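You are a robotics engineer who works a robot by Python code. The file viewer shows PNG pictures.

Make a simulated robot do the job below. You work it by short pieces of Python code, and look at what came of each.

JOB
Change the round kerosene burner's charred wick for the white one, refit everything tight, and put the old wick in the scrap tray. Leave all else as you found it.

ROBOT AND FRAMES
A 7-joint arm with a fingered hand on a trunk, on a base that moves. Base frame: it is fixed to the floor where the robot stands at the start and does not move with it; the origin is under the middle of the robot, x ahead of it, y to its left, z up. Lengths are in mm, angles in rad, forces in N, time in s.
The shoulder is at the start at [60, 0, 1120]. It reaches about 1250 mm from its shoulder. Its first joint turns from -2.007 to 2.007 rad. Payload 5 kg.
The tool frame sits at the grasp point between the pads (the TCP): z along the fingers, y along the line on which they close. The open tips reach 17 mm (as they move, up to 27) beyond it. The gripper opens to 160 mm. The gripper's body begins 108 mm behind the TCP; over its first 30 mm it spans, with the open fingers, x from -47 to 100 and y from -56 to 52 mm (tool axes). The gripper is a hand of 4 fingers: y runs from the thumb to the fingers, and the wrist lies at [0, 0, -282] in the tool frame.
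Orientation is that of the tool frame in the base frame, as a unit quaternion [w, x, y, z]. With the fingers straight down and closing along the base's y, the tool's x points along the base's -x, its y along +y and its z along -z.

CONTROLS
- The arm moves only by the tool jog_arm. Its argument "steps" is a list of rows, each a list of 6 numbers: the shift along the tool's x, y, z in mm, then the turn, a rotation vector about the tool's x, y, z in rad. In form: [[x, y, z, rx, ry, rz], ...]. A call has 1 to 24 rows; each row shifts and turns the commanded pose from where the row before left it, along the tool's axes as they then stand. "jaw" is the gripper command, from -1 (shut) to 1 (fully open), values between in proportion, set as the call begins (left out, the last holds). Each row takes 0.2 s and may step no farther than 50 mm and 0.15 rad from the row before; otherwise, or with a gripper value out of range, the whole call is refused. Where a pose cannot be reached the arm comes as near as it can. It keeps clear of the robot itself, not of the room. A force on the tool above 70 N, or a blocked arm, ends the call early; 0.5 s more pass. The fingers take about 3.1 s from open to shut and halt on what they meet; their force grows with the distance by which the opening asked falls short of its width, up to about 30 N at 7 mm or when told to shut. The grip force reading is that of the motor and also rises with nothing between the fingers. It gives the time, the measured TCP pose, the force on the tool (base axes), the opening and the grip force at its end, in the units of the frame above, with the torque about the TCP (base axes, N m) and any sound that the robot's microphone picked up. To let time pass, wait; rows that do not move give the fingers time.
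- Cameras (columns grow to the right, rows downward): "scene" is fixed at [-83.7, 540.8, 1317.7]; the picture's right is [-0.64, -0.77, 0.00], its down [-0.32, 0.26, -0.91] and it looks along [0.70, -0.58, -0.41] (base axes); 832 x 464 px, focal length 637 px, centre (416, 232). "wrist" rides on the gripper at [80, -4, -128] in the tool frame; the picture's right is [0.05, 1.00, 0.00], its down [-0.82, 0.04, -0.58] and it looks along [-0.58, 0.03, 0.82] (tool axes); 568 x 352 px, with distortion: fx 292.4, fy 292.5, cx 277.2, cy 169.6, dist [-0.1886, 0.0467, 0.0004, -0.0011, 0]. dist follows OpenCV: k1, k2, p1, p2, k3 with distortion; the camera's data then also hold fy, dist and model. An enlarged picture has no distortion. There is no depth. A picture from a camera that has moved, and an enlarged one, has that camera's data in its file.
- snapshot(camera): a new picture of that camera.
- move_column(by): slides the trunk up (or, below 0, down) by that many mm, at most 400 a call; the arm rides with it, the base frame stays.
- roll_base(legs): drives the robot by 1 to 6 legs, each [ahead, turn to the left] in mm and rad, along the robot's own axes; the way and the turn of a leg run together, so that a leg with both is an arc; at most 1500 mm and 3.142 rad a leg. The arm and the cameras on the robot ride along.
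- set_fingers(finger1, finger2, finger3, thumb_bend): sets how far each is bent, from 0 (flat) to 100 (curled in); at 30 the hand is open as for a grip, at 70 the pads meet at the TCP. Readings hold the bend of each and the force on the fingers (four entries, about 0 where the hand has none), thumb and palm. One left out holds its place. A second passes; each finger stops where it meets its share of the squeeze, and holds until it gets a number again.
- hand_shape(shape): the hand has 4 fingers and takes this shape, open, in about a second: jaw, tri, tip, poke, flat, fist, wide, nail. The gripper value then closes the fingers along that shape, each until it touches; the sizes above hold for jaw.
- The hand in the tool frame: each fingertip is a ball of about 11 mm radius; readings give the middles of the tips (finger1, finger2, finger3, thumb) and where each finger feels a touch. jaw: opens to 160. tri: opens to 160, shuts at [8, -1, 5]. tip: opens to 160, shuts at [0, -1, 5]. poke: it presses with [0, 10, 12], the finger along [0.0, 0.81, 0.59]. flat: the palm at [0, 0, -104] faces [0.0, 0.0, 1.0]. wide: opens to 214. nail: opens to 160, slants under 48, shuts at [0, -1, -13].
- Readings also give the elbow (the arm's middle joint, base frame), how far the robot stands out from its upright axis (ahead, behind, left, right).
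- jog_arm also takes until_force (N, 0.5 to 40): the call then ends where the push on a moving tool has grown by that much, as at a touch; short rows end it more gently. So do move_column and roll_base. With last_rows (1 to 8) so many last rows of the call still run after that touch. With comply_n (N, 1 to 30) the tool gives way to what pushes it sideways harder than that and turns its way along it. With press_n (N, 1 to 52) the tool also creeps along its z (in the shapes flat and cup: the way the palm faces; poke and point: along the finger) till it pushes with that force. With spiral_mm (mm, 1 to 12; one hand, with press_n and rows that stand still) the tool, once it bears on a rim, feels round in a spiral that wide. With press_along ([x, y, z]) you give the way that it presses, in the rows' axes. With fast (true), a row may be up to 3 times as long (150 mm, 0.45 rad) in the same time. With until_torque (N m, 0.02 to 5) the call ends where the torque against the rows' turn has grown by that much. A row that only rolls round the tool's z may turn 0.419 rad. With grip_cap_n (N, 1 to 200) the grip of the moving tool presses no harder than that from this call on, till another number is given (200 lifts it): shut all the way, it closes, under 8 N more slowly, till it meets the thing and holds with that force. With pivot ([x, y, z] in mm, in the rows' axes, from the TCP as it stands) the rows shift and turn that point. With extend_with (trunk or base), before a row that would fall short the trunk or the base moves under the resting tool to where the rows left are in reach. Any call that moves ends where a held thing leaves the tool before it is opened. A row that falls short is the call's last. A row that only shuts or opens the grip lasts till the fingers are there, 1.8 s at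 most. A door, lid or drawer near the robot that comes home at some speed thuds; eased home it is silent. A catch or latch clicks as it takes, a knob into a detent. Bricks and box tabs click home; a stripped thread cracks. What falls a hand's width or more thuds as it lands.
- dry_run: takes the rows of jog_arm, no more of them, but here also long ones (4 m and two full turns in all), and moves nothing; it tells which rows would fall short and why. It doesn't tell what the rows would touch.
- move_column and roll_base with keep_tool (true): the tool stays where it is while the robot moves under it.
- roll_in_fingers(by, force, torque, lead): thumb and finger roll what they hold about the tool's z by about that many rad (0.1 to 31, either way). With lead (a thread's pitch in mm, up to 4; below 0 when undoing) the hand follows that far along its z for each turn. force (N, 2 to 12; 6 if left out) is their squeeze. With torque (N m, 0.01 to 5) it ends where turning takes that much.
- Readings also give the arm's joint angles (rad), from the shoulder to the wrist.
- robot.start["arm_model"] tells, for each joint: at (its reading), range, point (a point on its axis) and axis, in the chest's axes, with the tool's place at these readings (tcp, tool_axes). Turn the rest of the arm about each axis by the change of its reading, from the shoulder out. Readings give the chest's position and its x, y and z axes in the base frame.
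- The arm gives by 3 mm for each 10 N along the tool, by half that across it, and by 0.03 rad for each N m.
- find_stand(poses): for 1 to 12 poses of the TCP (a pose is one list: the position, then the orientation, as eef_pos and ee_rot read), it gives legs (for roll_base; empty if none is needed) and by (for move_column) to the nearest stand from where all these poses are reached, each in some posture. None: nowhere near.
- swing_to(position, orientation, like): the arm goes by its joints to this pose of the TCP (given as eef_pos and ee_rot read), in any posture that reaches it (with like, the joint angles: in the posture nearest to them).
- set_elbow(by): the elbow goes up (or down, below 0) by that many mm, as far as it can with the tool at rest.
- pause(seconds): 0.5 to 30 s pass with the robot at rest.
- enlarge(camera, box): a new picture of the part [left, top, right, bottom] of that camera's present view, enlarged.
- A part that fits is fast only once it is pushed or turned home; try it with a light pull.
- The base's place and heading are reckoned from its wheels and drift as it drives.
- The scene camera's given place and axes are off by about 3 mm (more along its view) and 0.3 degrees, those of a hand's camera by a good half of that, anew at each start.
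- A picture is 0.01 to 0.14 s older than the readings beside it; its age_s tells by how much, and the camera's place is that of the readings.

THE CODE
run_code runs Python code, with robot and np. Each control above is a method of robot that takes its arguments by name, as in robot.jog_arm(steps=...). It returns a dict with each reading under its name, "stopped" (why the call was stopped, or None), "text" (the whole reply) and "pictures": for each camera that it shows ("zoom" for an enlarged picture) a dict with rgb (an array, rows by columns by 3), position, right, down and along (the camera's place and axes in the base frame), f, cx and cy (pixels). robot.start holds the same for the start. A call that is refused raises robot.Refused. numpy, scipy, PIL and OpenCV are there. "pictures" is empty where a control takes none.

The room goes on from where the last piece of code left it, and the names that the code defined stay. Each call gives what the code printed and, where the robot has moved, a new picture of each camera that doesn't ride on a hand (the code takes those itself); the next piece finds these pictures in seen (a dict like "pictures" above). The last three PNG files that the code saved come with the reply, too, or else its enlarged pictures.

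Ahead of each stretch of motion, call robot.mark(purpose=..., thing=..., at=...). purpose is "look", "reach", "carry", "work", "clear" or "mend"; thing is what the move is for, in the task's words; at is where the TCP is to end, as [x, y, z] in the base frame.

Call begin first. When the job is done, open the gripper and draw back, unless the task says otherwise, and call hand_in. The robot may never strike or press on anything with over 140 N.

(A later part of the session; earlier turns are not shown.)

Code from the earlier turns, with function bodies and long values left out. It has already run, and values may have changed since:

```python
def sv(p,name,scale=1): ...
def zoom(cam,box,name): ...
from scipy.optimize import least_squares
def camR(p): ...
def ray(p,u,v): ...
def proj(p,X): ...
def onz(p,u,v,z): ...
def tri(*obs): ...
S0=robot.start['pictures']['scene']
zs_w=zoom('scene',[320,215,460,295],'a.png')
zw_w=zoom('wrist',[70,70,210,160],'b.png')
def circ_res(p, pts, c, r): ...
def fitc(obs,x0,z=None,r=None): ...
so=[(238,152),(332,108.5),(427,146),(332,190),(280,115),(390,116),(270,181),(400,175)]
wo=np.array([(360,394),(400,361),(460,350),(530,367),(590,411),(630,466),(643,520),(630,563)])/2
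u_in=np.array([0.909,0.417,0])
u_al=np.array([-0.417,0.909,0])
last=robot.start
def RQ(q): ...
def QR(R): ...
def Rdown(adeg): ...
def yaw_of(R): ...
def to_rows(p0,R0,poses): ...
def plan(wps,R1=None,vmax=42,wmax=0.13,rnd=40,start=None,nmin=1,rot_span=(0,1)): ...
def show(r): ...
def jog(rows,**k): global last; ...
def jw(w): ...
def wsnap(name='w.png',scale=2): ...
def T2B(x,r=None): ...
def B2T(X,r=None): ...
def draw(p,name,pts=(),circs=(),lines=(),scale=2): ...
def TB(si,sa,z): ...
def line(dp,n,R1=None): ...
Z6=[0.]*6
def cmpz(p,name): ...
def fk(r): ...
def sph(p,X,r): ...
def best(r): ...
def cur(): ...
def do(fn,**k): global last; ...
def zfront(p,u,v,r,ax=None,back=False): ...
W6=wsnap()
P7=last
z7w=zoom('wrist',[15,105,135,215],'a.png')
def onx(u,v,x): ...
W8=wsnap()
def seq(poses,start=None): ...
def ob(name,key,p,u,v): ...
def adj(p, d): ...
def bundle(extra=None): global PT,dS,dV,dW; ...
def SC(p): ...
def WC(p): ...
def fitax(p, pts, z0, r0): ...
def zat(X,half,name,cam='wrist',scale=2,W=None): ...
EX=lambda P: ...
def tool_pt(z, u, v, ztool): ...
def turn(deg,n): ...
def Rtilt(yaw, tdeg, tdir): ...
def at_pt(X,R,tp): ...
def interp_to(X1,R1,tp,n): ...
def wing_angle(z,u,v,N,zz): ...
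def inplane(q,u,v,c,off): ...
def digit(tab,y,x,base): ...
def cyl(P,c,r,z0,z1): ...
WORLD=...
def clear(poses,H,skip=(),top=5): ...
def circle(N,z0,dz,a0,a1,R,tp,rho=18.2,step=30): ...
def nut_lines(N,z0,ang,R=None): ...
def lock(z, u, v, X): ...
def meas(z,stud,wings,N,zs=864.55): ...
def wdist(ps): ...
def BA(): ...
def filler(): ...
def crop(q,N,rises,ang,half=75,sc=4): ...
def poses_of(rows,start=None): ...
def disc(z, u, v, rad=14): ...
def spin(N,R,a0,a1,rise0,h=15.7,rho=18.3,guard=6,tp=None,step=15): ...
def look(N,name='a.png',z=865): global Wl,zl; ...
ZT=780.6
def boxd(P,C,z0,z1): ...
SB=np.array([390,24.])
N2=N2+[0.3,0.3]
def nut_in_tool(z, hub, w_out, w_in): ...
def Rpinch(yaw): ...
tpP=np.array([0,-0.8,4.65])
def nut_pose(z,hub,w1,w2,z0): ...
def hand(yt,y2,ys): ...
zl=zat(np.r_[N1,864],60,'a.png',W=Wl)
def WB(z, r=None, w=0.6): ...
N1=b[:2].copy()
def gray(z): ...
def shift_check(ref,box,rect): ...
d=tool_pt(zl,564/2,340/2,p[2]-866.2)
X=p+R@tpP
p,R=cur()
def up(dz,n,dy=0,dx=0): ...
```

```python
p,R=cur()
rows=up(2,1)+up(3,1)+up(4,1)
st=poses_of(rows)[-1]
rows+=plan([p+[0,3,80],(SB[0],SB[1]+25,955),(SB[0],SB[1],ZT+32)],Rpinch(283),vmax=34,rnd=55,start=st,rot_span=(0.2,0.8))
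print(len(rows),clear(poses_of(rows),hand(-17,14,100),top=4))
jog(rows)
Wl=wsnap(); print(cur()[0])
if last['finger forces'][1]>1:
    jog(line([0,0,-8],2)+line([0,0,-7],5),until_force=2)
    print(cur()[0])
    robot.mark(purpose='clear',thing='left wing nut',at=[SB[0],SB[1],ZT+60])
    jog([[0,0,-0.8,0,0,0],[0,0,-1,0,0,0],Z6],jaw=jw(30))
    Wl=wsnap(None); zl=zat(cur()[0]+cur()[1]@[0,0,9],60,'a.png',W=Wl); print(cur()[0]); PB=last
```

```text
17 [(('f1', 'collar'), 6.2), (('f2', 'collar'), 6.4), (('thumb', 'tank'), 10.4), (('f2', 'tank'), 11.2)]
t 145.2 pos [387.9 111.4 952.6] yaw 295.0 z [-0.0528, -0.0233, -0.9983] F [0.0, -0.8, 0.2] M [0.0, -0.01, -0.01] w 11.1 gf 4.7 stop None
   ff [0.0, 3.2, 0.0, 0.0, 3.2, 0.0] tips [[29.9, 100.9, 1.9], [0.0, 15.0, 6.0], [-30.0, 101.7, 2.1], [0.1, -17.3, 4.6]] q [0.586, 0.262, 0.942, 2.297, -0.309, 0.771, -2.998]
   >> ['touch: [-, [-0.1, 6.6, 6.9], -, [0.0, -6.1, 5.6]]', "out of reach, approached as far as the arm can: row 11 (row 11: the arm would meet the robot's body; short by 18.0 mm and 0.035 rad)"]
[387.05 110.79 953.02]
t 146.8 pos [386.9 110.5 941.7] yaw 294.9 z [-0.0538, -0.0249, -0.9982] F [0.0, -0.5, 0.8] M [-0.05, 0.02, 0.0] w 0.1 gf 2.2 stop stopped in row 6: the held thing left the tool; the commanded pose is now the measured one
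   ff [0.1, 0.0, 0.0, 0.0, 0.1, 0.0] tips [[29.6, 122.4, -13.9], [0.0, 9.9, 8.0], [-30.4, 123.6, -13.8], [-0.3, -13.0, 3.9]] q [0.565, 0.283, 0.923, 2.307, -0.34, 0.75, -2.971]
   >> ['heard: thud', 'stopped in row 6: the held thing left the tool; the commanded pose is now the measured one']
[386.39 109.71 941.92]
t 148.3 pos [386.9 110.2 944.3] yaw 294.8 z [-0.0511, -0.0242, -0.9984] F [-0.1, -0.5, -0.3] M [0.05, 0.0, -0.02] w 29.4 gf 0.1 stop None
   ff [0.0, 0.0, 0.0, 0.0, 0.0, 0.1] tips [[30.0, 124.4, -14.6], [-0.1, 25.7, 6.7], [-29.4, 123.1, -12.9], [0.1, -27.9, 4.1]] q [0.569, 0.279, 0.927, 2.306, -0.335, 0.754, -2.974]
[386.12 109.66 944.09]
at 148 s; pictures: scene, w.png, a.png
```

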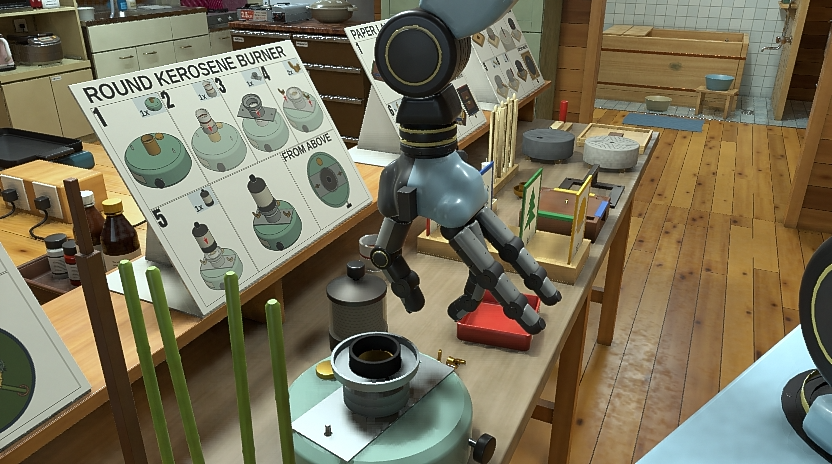

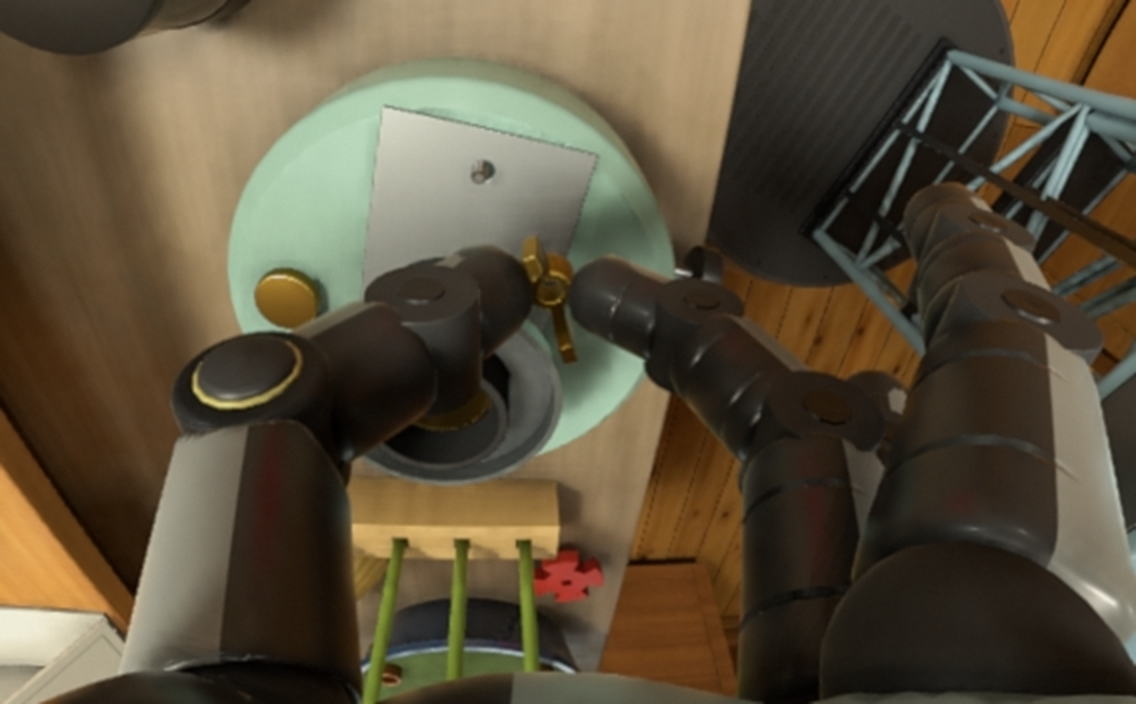

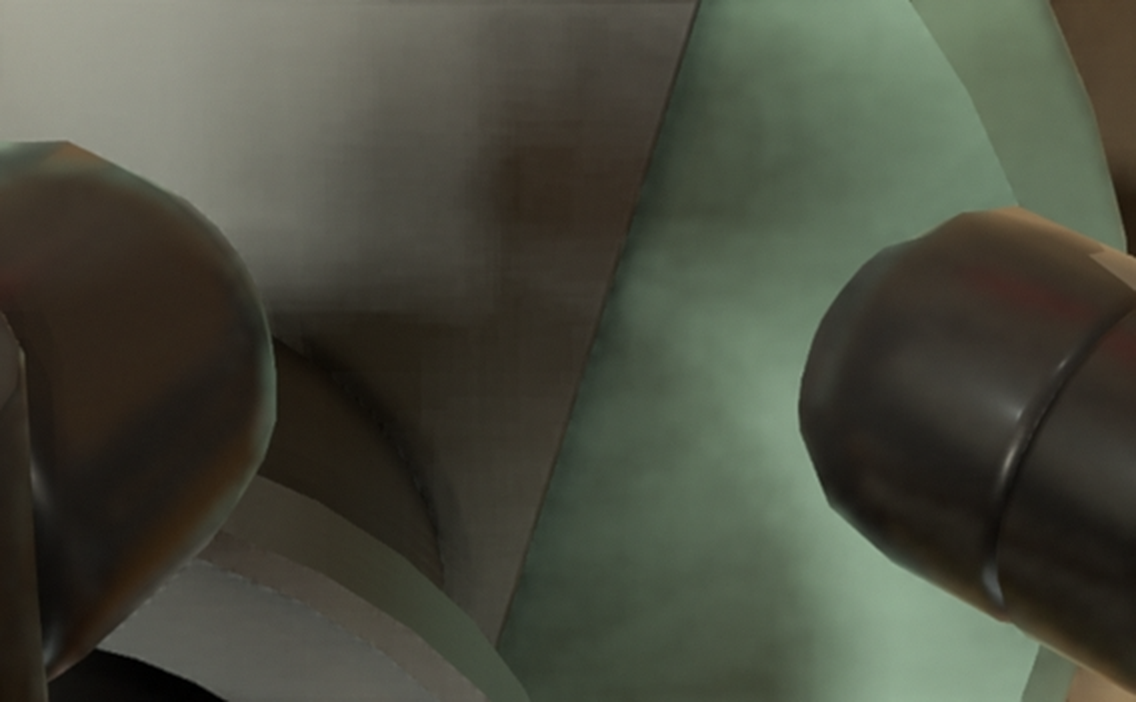

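```python
zs=zoom('scene',[405,325,505,385],'a.png'); Wl=wsnap()
print(onz(SC(seen['scene']),455,362,786))
```

```text
[447.07  20.13 786.  ]
at 148 s; pictures: a.png, w.png
```

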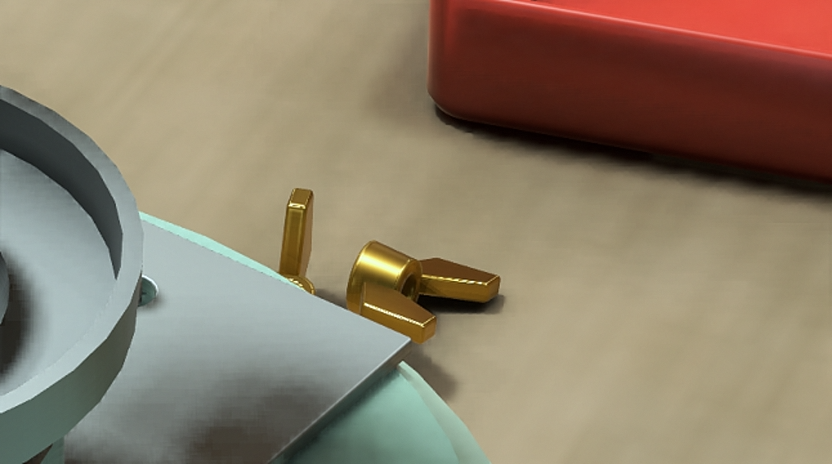

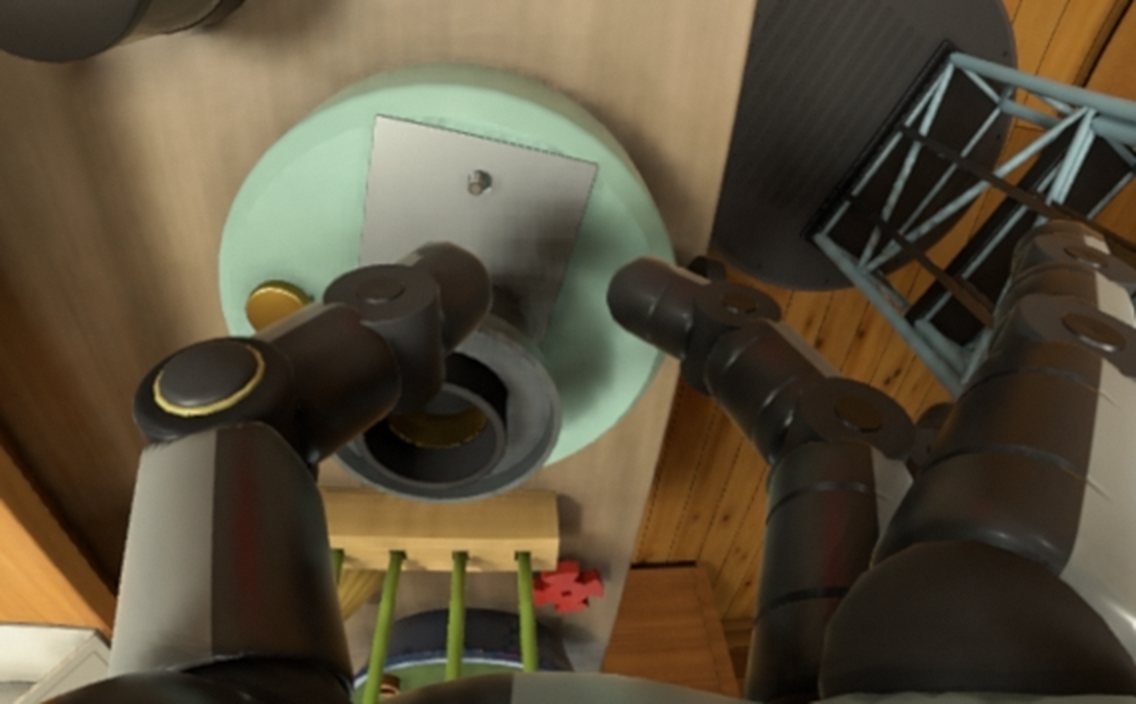

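```python
zsB=zs
def fitc(obs,x0,fix={}):
    free=[i for i in range(4) if i not in fix]; x0=np.array(x0,float)
    def full(y):
        x=x0.copy(); x[free]+=y
        for i,v in fix.items(): x[i]=v
        return x
    def f(y):
        x=full(y); out=[]
        for p,pts in obs:
            for u,v in pts:
                o,d=ray(p,u,v); P=o+d*(x[2]-o[2])/d[2]; e=P[:2]-x[:2]; n=e/np.linalg.norm(e); Q=np.r_[x[:2]+n*x[3],x[2]]
                a=proj(p,[Q,Q+np.r_[-n[1],n[0],0]*0.1]); t=(a[1]-a[0])/np.linalg.norm(a[1]-a[0]); out.append(t[0]*(v-a[0,1])-t[1]*(u-a[0,0]))
        return np.array(out)
    s=least_squares(f,np.zeros(len(free))); return full(s.x),np.round(s.fun,1)
w7=np.array([(195,412),(225,358),(320,337),(430,360),(530,415),(597,490),(560,620),(490,631),(380,607),(270,530),(215,470)])/2
q7=WB(z7w,P7); q0=WB(zw_w,robot.start); qs=SC(zs_w)
top=fitc([(qs,so),(q0,wo),(q7,w7)],[738,-60,846,28]); print(top)
print(fitc([(q7,w7)],[738,-60,846,28],{3:28.3}))
WK=top[0]; print('s_in',WK[:3]@u_in,'s_al',WK[:3]@u_al)
print('sleeve top',fitc([(q7,np.array([(400,222),(440,187),(510,173),(600,192),(700,255),(765,325),(786,390)])/2)],[*WK[:2],803,31],{0:WK[0],1:WK[1]}))
print('bottom',fitc([(q7,np.array([(520,132),(590,117),(680,137),(770,192),(830,262),(847,320)])/2)],[*WK[:2],781,31],{0:WK[0],1:WK[1]}))
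# shelf front edges
q8=WC(W8); q6=WC(W6); qS=SC(S0)
def edge(obs):
    # horizontal line along u_al-ish: fit s_in, z, angle
    def f(x):
        n=np.array([np.cos(x[2]),np.sin(x[2]),0]); t=np.array([-n[1],n[0],0]); P=np.array([700,50,0])+n*x[0]+[0,0,x[1]]; out=[]
        for p,u,v in obs:
            o,d=ray(p,u,v); c=np.cross(d,t); out.append((P-o)@c/np.linalg.norm(c))
        return out
    s=least_squares(f,[0,900,0.43]); n=np.array([np.cos(s.x[2]),np.sin(s.x[2]),0]); P=np.array([700,50,0])+n*s.x[0]
    return P@u_in,s.x[1],np.degrees(s.x[2]),np.round(s.fun,1)
zsh=zoom('scene',[200,180,440,330],'b.png'); sv(W8,'a.png',2); sv(W6,'c.png',2)
```

```text
(array([735.35, -59.03, 847.42,  28.6 ]), array([ 0.2,  0.4, -1.2,  1.3,  1.9, -0.6,  0.9, -0.5, -0.5, -0.3,  0.7,  1.1, -0.6, -1. , -0.8, -1. ,  1.4,  0.6, -0.4,  0.3,  0.7, -0.4, -0.6,  1. ,  1.9,
       -2.5, -0.6]))
(array([732.54, -57.65, 849.65,  28.3 ]), array([ 1.1,  0.3, -0.7,  0.1,  0.6, -0.5, -0.6,  1. ,  1.9, -2.6, -0.7]))
s_in 643.817281642149 s_al -360.29810656798736
sleeve top (array([735.35, -59.03, 804.11,  31.94]), array([-0.6,  0.2,  1.3,  0.9, -1.8, -0.3,  0.2]))
bottom (array([735.35, -59.03, 782.66,  32.25]), array([-0.2,  0.3, -0.1, -0.5,  0.4,  0.2]))
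at 148 s; pictures: b.png, a.png, c.png
```

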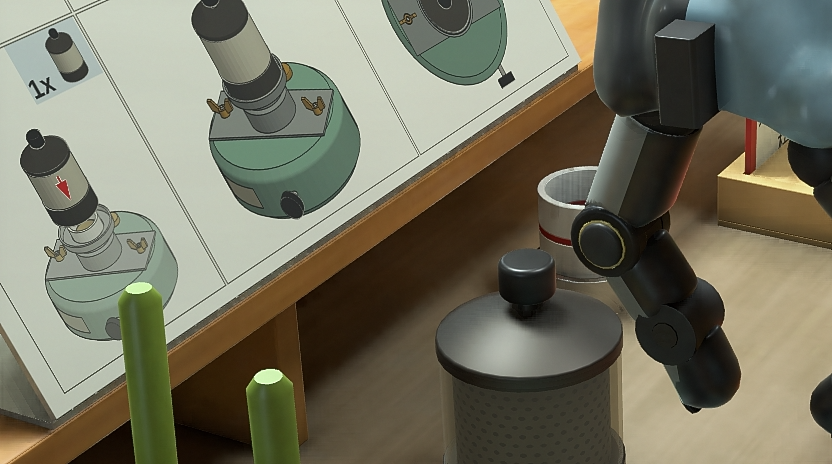

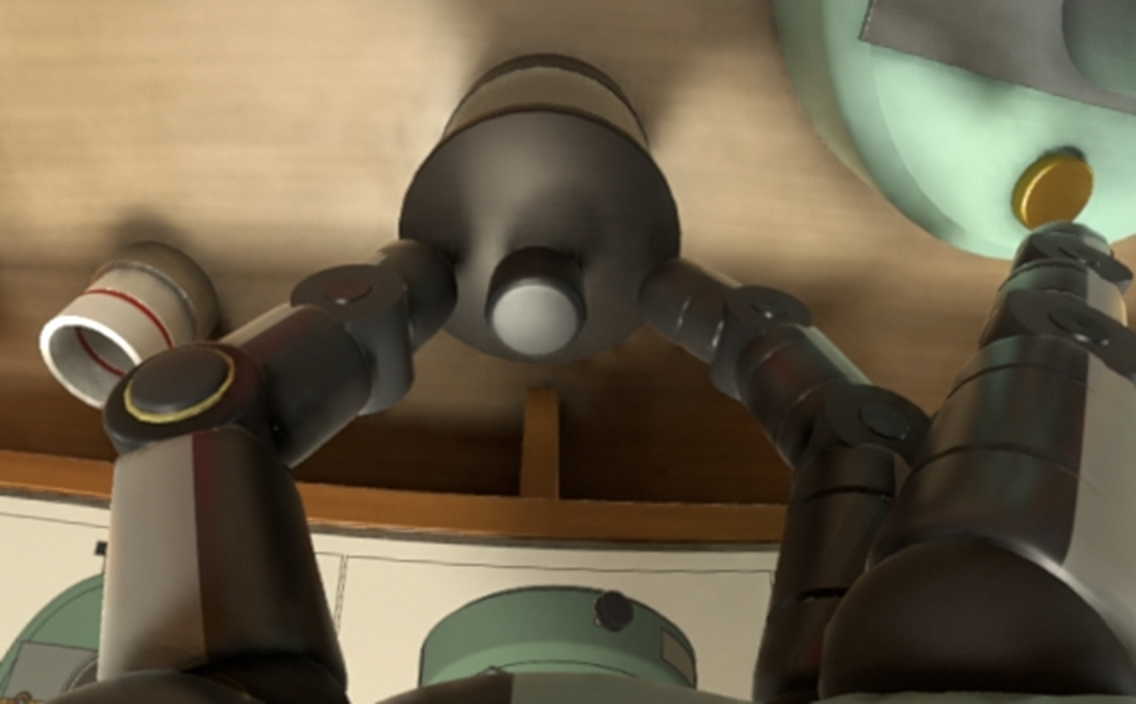

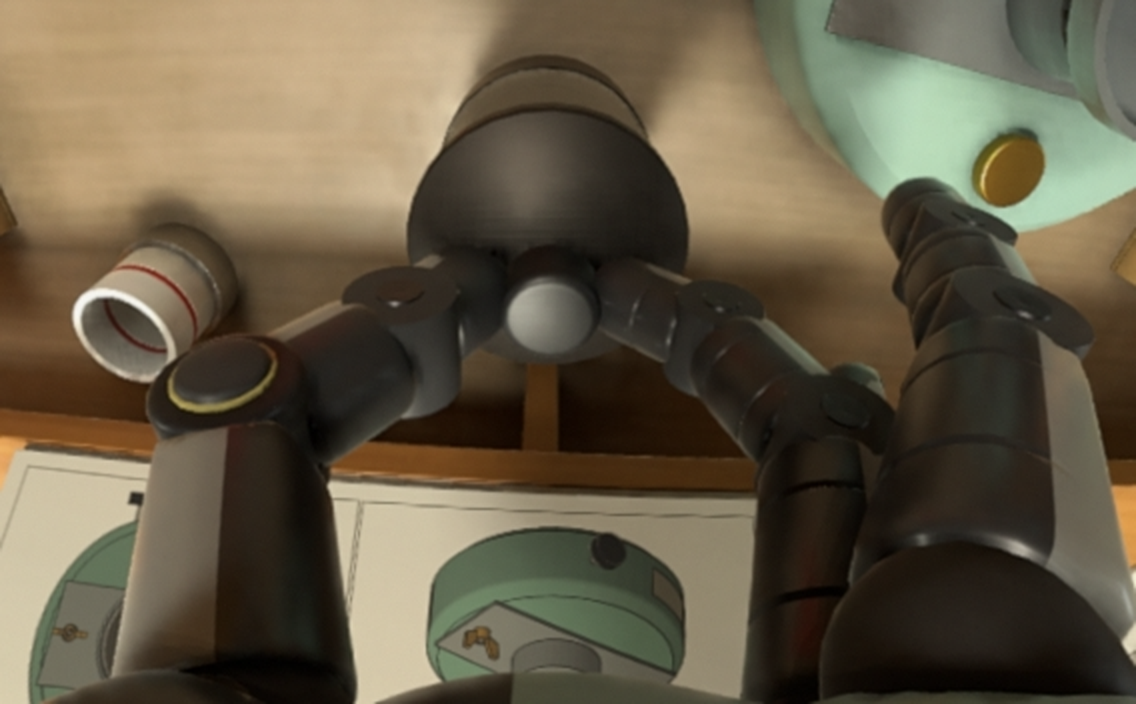

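```python
qh=SC(zsh)
print('lower',edge([(q8,0,449/2),(q8,570/2,499/2),(q8,780/2,504/2),(q6,0,408/2),(q6,570/2,452/2),(qh,297,297),(qh,590,92),(qh,55,462)]))
print('upper',edge([(q8,0,486/2),(q8,570/2,536/2),(q8,780/2,541/2),(q6,0,436/2),(q6,570/2,485/2),(qh,297,255),(qh,580,71),(qh,20,455)]))
print('post foot',tri((q8,543/2,387/2),(qh,305,440))[0]@u_in)
print('card rack corner',PT['rk0']@u_in,PT['rk0']@u_al)
for nm,(u,v) in dict(redTop0=(428,170),redTop1=(452,155)).items():
    o,d=ray(SC(S0),u,v); t=(-490-o@u_al)/(d@u_al); X=o+t*d; print(nm,X@u_in,X@u_al,X[2])
```

```text
lower (np.float64(652.0163727090899), np.float64(897.6211641498046), np.float64(24.13181499995387), array([-0. ,  0.7,  0.8, -0.4,  0.5, -0. , -0.2, -1.3]))
upper (np.float64(650.5930567993325), np.float64(915.7275775679736), np.float64(24.435427414386044), array([-0.4,  0.9,  0.1,  0.5, -0. , -2.8,  0.6,  1.2]))
post foot 691.9129771340747
card rack corner 613.5688105455506 -468.19051679700254
redTop0 602.9281061563923 -489.99999999999994 943.3849876024927
redTop1 556.372600924751 -489.9999999999999 978.1294533615192
at 148 s; pictures: none, as the robot has not moved
```

```python
class Halt(Exception): pass
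def go(rows,**k):
    for i in range(0,len(rows),24):
        if i==0:
            t=robot.dry_run(steps=rows[:24])['text']
            if not t.startswith('every row'): raise Halt(t)
        r=jog(rows[i:i+24],**k)
        if 'out of reach' in r['text'] or r['stopped']: raise Halt('stopped: '+str(r['stopped']))
    return last
WORLD['shelf']=lambda P:np.hypot(np.maximum(651-P@u_in,0),np.maximum(np.maximum(897.6-P[:,2],P[:,2]-916),0))
CV=TB(512,-315,0); print(CV)
st1=onz(SC(zoom('scene',[280,385,420,464],'c.png')),286.5,233.5,864.5)
Wl=wsnap(None); zl=zat(np.r_[N2,864],50,'a.png',W=Wl)
AX=(N1+N2)/2; print(AX,BA())
Rc=Rdown(BA()+90)
rows=plan([(AX[0],AX[1]-15,962),(AX[0],AX[1],940)],Rc,vmax=25,rnd=30,rot_span=(0,0.85))
print(len(rows),clear(poses_of(rows),{k:v for k,v in hand(-92,90,90).items()},top=4))
print(robot.dry_run(steps=rows)['text'])
```

```text
[596.76 -72.83   0.  ]
[390.87 196.11] 103.15106850599439
18 [(('f3', 'collar'), 37.7), (('f2', 'collar'), 38.1), (('thumb', 'collar'), 40.8), (('f3', 'wick'), 42.0)]
every row is in reach
fingertips at the last pose, as now bent (base frame): [[333.0, 312.0, 955.0], [385.0, 222.0, 933.0], [392.0, 323.0, 953.0], [398.0, 170.0, 936.0]]
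at 148 s; pictures: scene, c.png, a.png
```

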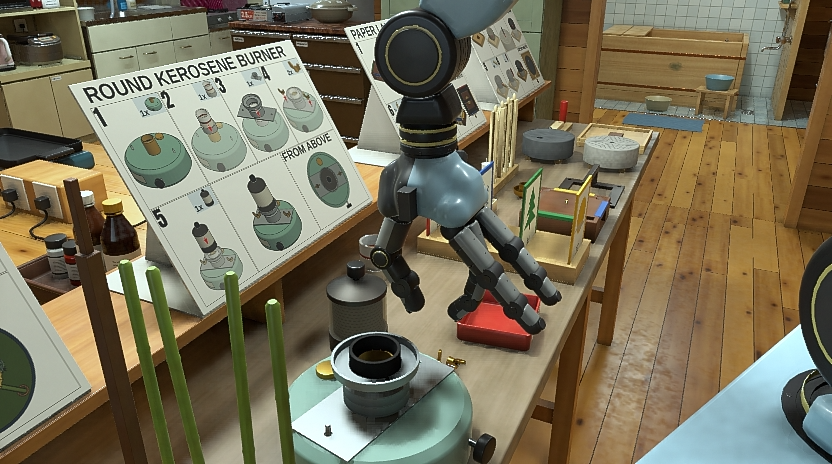

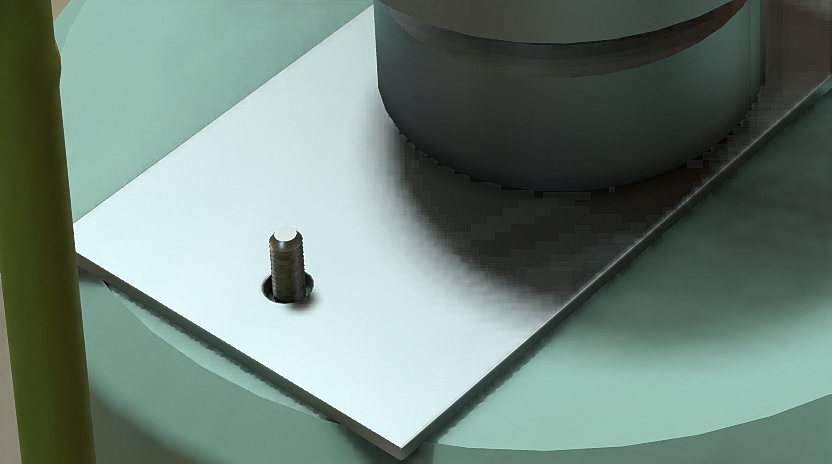

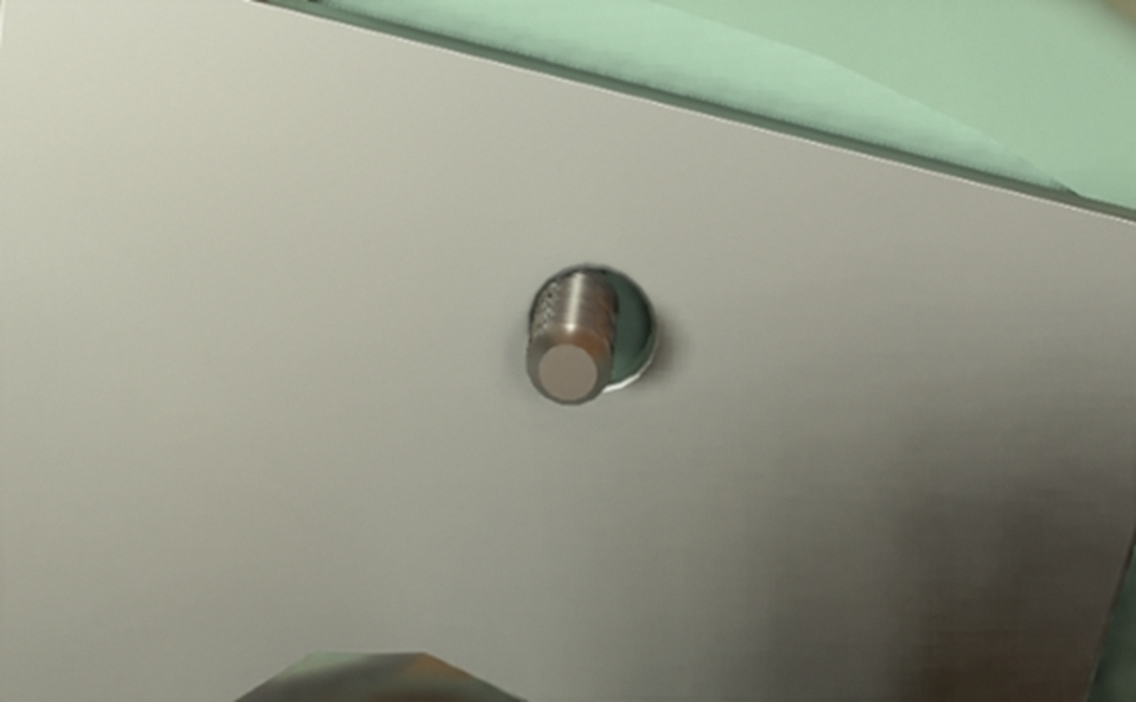

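```python
s2=onz(WB(zl),568/2,373/2,864.55); print(s2,N2)
N2=(N2+s2[:2])/2; N1=np.array([372.9,272.2]); AX=(N1+N2)/2; print(AX,BA(),np.linalg.norm(N1-N2))
robot.mark(purpose='reach',thing='wick cover',at=[AX[0],AX[1],905])
do('hand_shape',shape='jaw')
Rc=Rdown(BA()+90)
go(plan([(AX[0],AX[1]-15,960),(AX[0],AX[1],925),(AX[0],AX[1],904.5)],Rc,vmax=22,rnd=25,rot_span=(0,0.8)),jaw=jw(122))
Wl=wsnap(); print(cur()[0])
zl=zoom('wrist',[150,60,410,221],'a.png'); sv(zl,'a.png',2)
```

```text
[408.83 119.85 864.55] [408.7 119.8]
[390.83 196.01] 103.24557116750985 156.5410040028237
t 149.2 pos [386.9 110.2 944.2] yaw 294.9 z [-0.0528, -0.0232, -0.9983] F [0.2, -0.3, -0.6] M [0.0, -0.03, 0.0] w 159.6 gf 0.1 stop None
   ff [0.1, 0.1, 0.1, 0.0, 0.1, 0.0] tips [[30.3, 92.3, 5.6], [0.1, 89.0, 6.8], [-28.9, 90.5, 6.1], [-0.4, -89.9, 5.3]] q [0.569, 0.279, 0.927, 2.306, -0.335, 0.754, -2.974]
t 153.6 pos [392.  199.  904.9] yaw 193.3 z [0.0015, 0.0042, -1.0] F [0.9, -0.3, 0.0] M [-0.03, 0.0, 0.0] w 122.1 gf 0.1 stop None
   ff [0.0, 0.0, 0.0, 0.0, 0.1, 0.1] tips [[29.2, 70.8, 5.5], [0.0, 72.0, 6.7], [-29.8, 70.9, 6.3], [0.2, -73.9, 4.9]] q [0.044, 0.314, 0.539, 2.29, -0.279, 0.595, -1.096]
[391.12 197.42 904.58]
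at 154 s; pictures: scene, w.png, a.png
```

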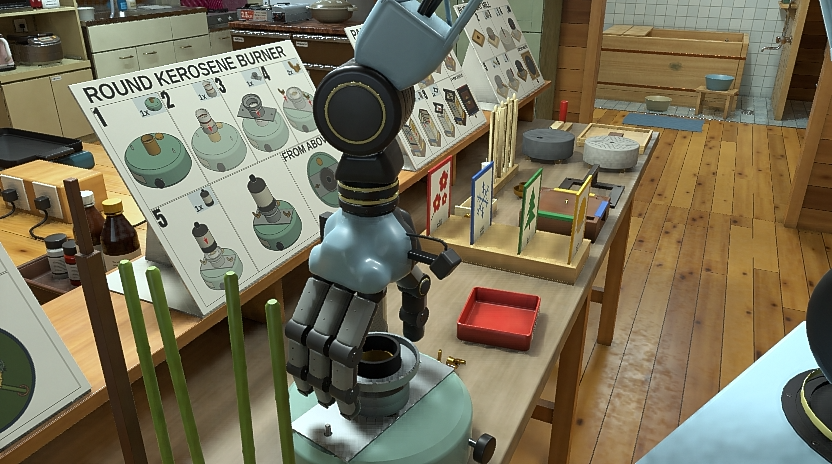

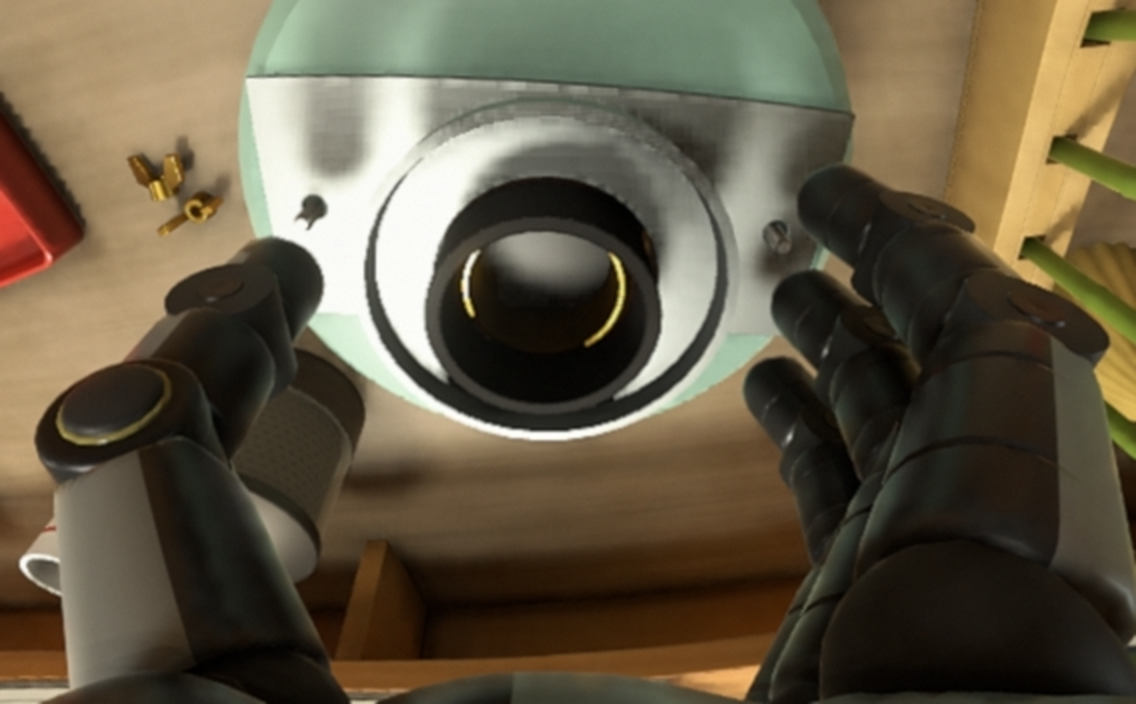

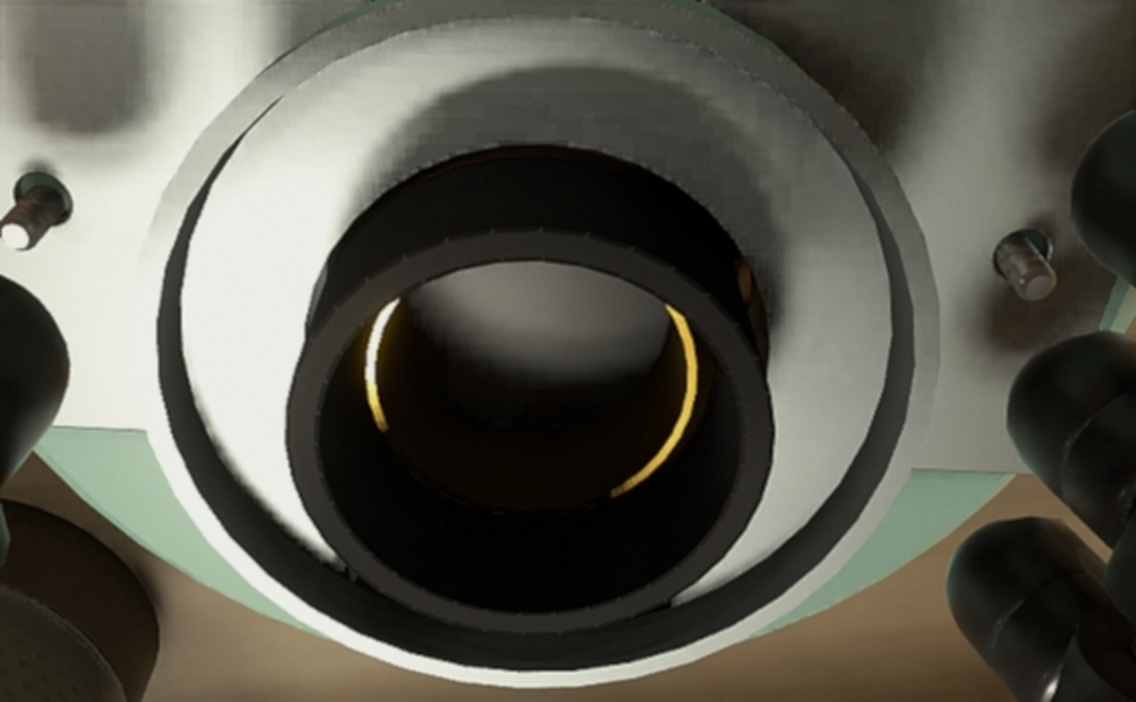

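```python
zCov=zl; PCov=last; qc=WB(zl)
sa=onz(qc,15/2,236/2,864.55); sb=onz(qc,1038/2,287/2,864.55); print(sa,sb,np.linalg.norm(sa-sb),(sa+sb)/2)
wt=fitc([(qc,np.array([(287,415),(535,228),(775,435),(530,634),(350,292),(720,305)])/2)],[*AX,916,28.3],{3:28.3}); print(wt)
co=fitc([(qc,np.array([(941,330),(530,689),(790,600),(300,617),(170,190),(870,140)])/2)],[*AX,906,49],{2:906}); print(co)
p,R=cur(); d=(np.r_[co[0][:2],900.5]-p)@R; print('collar in tool',d)
zB1=zoom('wrist',[45,60,125,125],'b.png'); sv(zB1,'b.png',2); qB1=WB(zB1)
jog([[d[0],d[1]+0.5,0.3,0,0,0]],jaw=jw(104))
jog([Z6],jaw=-1,grip_cap_n=18)
do('pause',seconds=0.5)
Wl=wsnap()
```

```text
[408.31 119.19 864.55] [372.56 271.12 864.55] 156.07196141279715 [390.44 195.15 864.55]
(array([390.54, 195.19, 916.79,  28.3 ]), array([-0.1, -0.2,  0.3, -0.2,  0.3, -0.2]))
(array([389.72, 195.7 , 906.  ,  48.92]), array([ 1.1,  2.3, -3. ,  0.1, -0.5,  0.1]))
collar in tool [ 1.77 -1.37  4.07]
t 154.3 pos [389.1 196.7 904.2] yaw 193.3 z [0.0013, 0.0062, -1.0] F [0.1, 0.0, -0.6] M [0.02, 0.02, -0.02] w 113.1 gf 0.0 stop None
   ff [0.0, 0.0, 0.0, 0.1, 0.0, 0.1] tips [[30.0, 64.8, 6.1], [0.5, 65.7, 5.5], [-29.4, 65.0, 6.1], [-0.2, -69.5, 3.9]] q [0.045, 0.311, 0.539, 2.293, -0.278, 0.593, -1.098]
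t 155.7 pos [388.9 196.7 904.2] yaw 193.3 z [0.0015, 0.0042, -1.0] F [-0.2, 0.2, -0.1] M [0.02, -0.01, 0.01] w 88.9 gf 0.0 stop None
   ff [0.6, 0.0, 0.1, 0.0, 0.1, 0.0] tips [[30.2, 49.8, 5.7], [-1.0, 57.5, 6.1], [-29.6, 47.3, 5.9], [0.5, -63.5, 3.2]] q [0.045, 0.311, 0.539, 2.293, -0.278, 0.593, -1.098]
   >> ['mean force: [0.15, 0.11, -0.09]', 'touch: [[24.9, 41.5, 6.0], -, -, -]']
t 156.2 pos [389.  196.6 904.2] yaw 193.3 z [0.0013, 0.0062, -1.0] F [0.9, -0.7, -0.4] M [0.03, -0.02, 0.02] w 86.2 gf 18.3 stop None
   ff [2.1, 1.3, 1.8, 0.1, 5.8, 0.0] tips [[30.6, 48.2, 6.6], [0.3, 57.5, 5.8], [-29.8, 46.1, 6.1], [-0.2, -60.4, 3.8]] q [0.045, 0.312, 0.539, 2.293, -0.278, 0.593, -1.1]
   >> ['mean force: [-0.31, 0.46, 0.44]', 'touch: [[25.2, 39.9, 6.1], [1.3, 47.6, 5.1], [-25.5, 38.3, 6.0], [1.0, -51.0, 4.1]]']
at 156 s; pictures: scene, b.png, w.png
```

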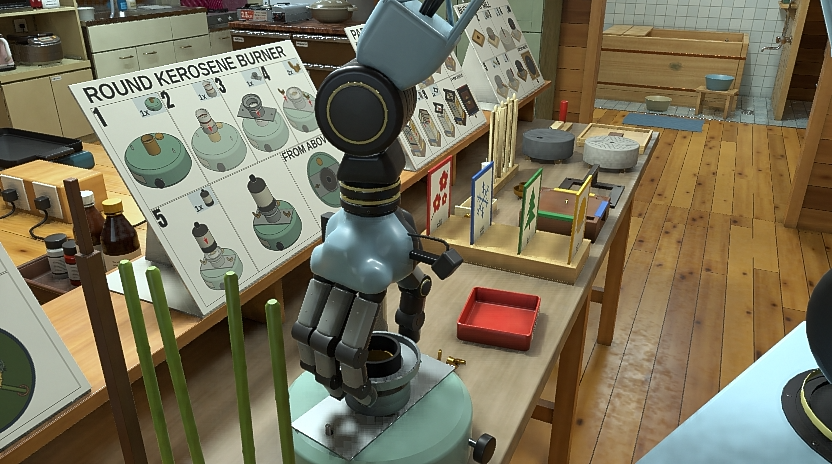

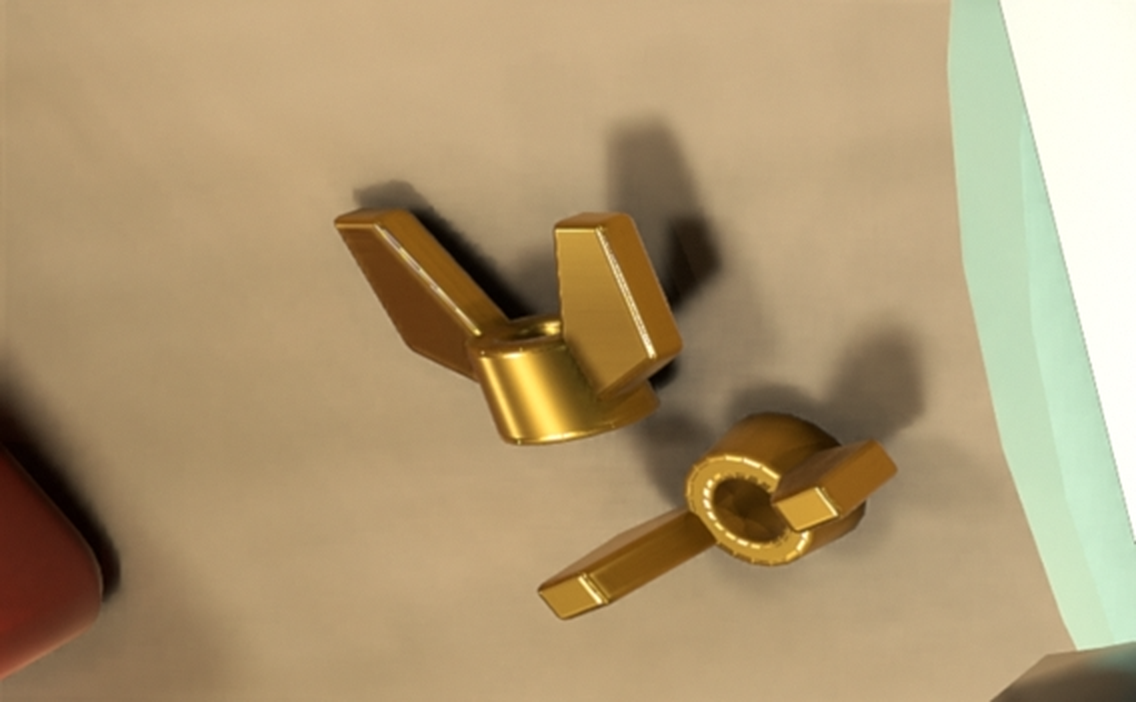

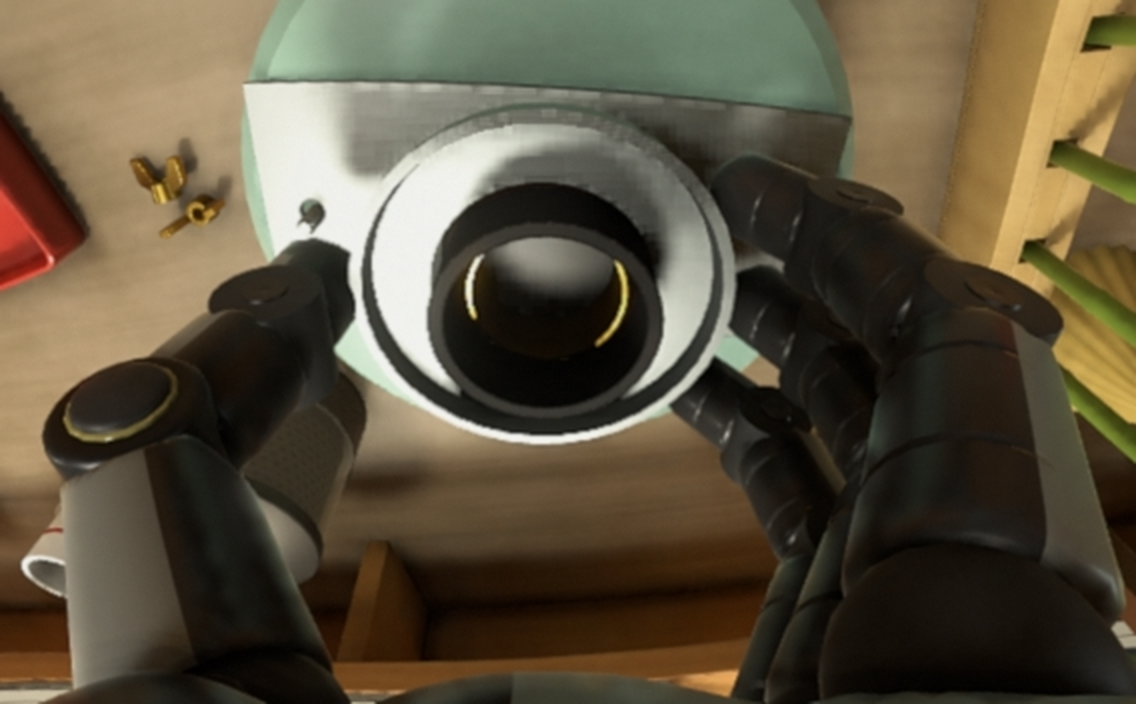

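```python
jog([Z6]*3)
GCp,GCR=cur(); print(GCp)
robot.mark(purpose='carry',thing='wick cover',at=[CV[0],CV[1],835])
if last['finger forces'][4]>6:
    jog(up(20,5),until_force=8)
Wl=wsnap(); zoom('scene',[260,310,500,464],'b.png');
```

```text
t 157.0 pos [389.  196.8 904. ] yaw 193.4 z [-0.0007, 0.006, -1.0] F [-0.6, 0.5, 0.1] M [0.06, 0.0, 0.07] w 84.8 gf 17.7 stop None
   ff [6.8, 5.8, 6.6, 0.0, 18.1, 0.1] tips [[30.4, 47.1, 6.4], [-0.1, 56.4, 6.0], [-29.8, 45.2, 5.8], [0.2, -59.5, 3.8]] q [0.049, 0.312, 0.541, 2.293, -0.276, 0.592, -1.103]
   >> ['mean force: [0.12, 0.15, 0.12]', 'touch: [[24.6, 40.8, 6.3], [1.4, 47.8, 6.3], [-25.2, 39.2, 6.7], [0.8, -49.8, 3.5]]']
[389.95 196.09 904.35]
t 158.4 pos [390.6 194.6 924.1] yaw 193.4 z [0.0013, 0.0062, -1.0] F [-0.2, -0.2, -1.4] M [0.03, -0.02, -0.03] w 84.7 gf 18.6 stop None
   ff [7.0, 5.6, 6.8, 0.1, 17.9, 0.0] tips [[30.4, 47.1, 6.4], [-0.1, 56.4, 6.0], [-30.2, 45.2, 7.5], [0.2, -59.5, 3.8]] q [0.073, 0.274, 0.562, 2.283, -0.237, 0.637, -1.14]
   >> ['touch: [[25.2, 40.8, 6.0], [1.2, 47.5, 5.9], [-24.8, 38.7, 5.3], [2.1, -50.6, 4.5]]']
at 158 s; pictures: scene, w.png, b.png
```

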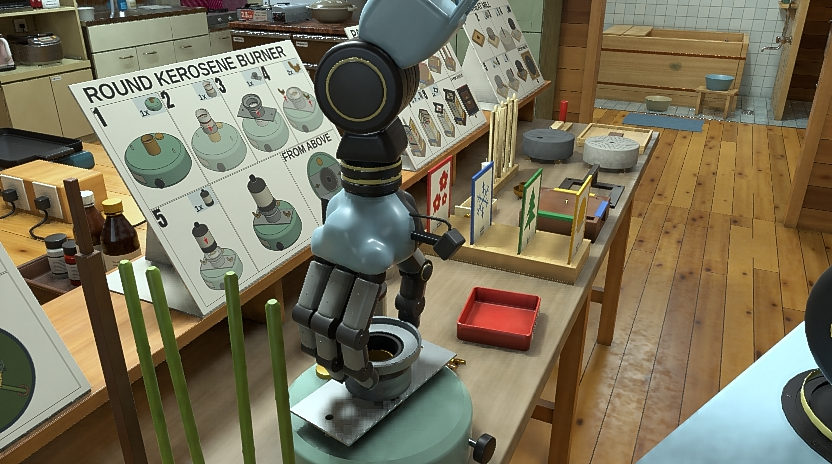

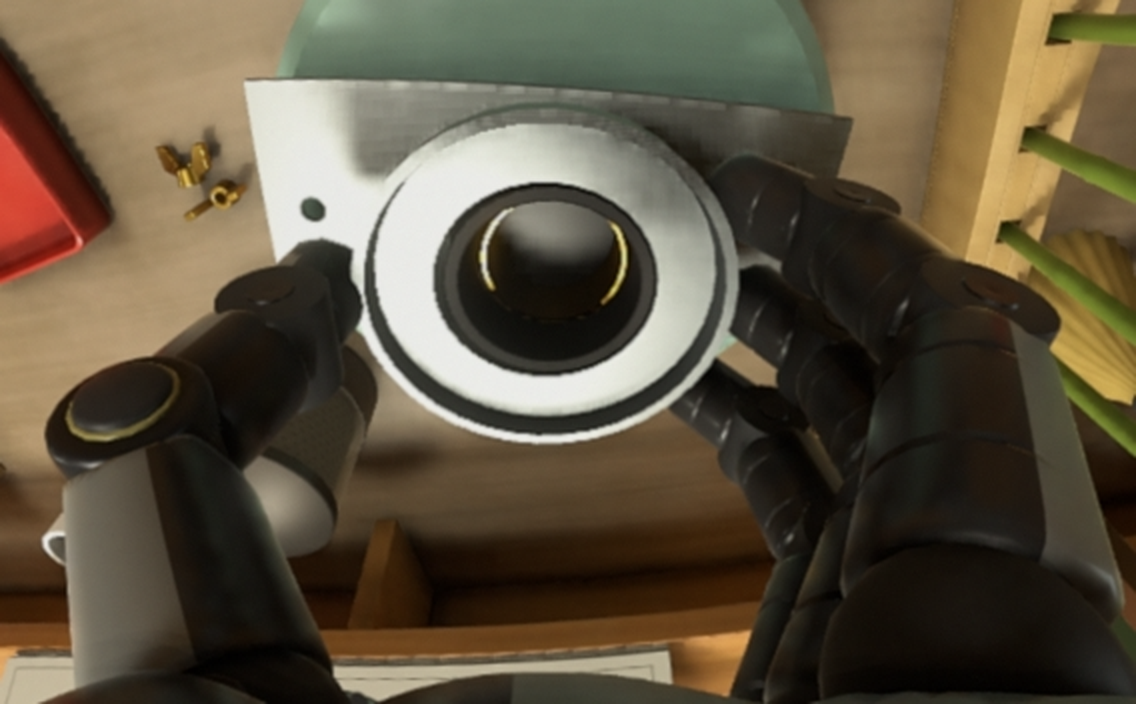

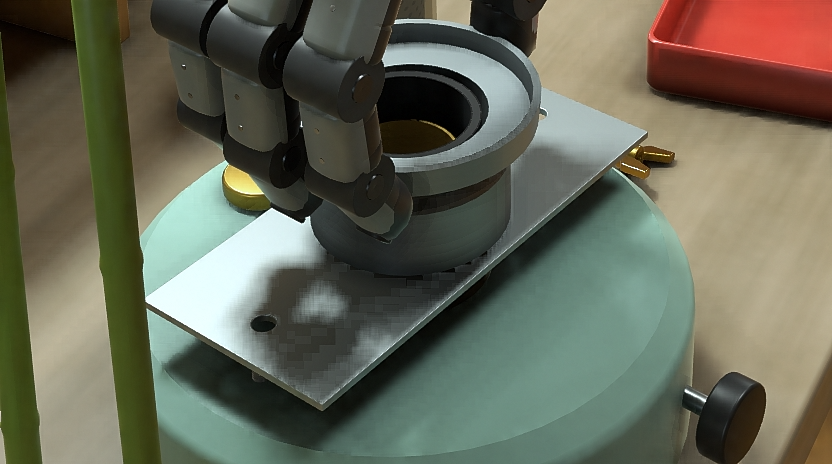

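```python
Hc=hand(-60,56,46)
Hc['cover']=np.array([[x,y,53,1.5] for x in np.linspace(-43,43,5) for y in np.linspace(-97,97,11)])
WORLD['cards']=lambda P:np.hypot(np.maximum(P@u_al+468,0),np.maximum(P[:,2]-np.where(P@u_al<-485,985,817),0))
WORLD['newwick']=lambda P:cyl(P,WK,32,ZT,848)
p,R=cur(); Rcv=Rdown(204.6)
rows=up(8,1)+up(14,1)+up(16,1)+up(14,1)
st=poses_of(rows)[-1]
rows+=plan([p+[0,0,72],(CV[0]-12,CV[1]+5,992),(CV[0],CV[1],850)],Rcv,vmax=38,rnd=50,start=st,rot_span=(0.1,0.6))
ps=poses_of(rows); print(len(rows),clear(ps[3:],Hc,skip=('collar','neck'),top=6))
go(rows)
print(cur()[0]); WCV0=wsnap(); PCV0=last
jog(line([0,0,-9],2)+line([0,0,-10],6),until_force=3)
print(cur()[0])
```

```text
18 [(('cover', 'wick'), 5.6), (('cover', 'table'), 14.9), (('cover', 'tray'), 15.9), (('cover', 'chimney'), 18.1), (('f1', 'tray'), 39.1), (('f3', 'chimney'), 41.1)]
t 162.6 pos [594.5 -70.6 849.9] yaw 204.5 z [0.0032, -0.0054, -1.0] F [-0.4, -0.9, -0.6] M [0.02, 0.04, 0.01] w 84.7 gf 17.8 stop None
   ff [7.3, 5.7, 7.2, 0.0, 17.5, 0.1] tips [[30.4, 47.1, 6.4], [-0.1, 56.4, 6.0], [-30.2, 45.2, 7.5], [0.2, -59.5, 3.8]] q [0.394, 0.618, 0.363, 1.899, -0.34, 0.682, -1.824]
   >> ['touch: [[25.5, 41.6, 6.1], [0.5, 48.2, 6.5], [-25.4, 39.2, 6.3], [1.8, -49.2, 3.9]]']
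[594.45 -71.64 850.11]
t 164.9 pos [596.  -73.3 835.1] yaw 204.5 z [0.0024, -0.0015, -1.0] F [-0.2, 0.3, -0.2] M [0.13, 0.05, -0.01] w 84.6 gf 18.2 stop stopped in row 8: the force on the tool changed by as much as was asked; the commanded pose now lies on the row's line, as far along as the tool got
   ff [7.5, 5.6, 7.5, 0.0, 17.9, 0.0] tips [[30.4, 47.1, 6.4], [-0.1, 56.4, 6.0], [-30.4, 44.6, 6.4], [0.2, -59.5, 3.8]] q [0.393, 0.642, 0.356, 1.897, -0.349, 0.66, -1.82]
   >> ['touch: [[24.9, 40.3, 5.9], [0.0, 47.1, 6.0], [-25.6, 38.8, 6.1], [2.1, -50.1, 4.0]]', "stopped in row 8: the force on the tool changed by as much as was asked; the commanded pose now lies on the row's line, as far along as the tool got"]
[595.98 -74.04 835.45]
at 165 s; pictures: scene, w.png
```

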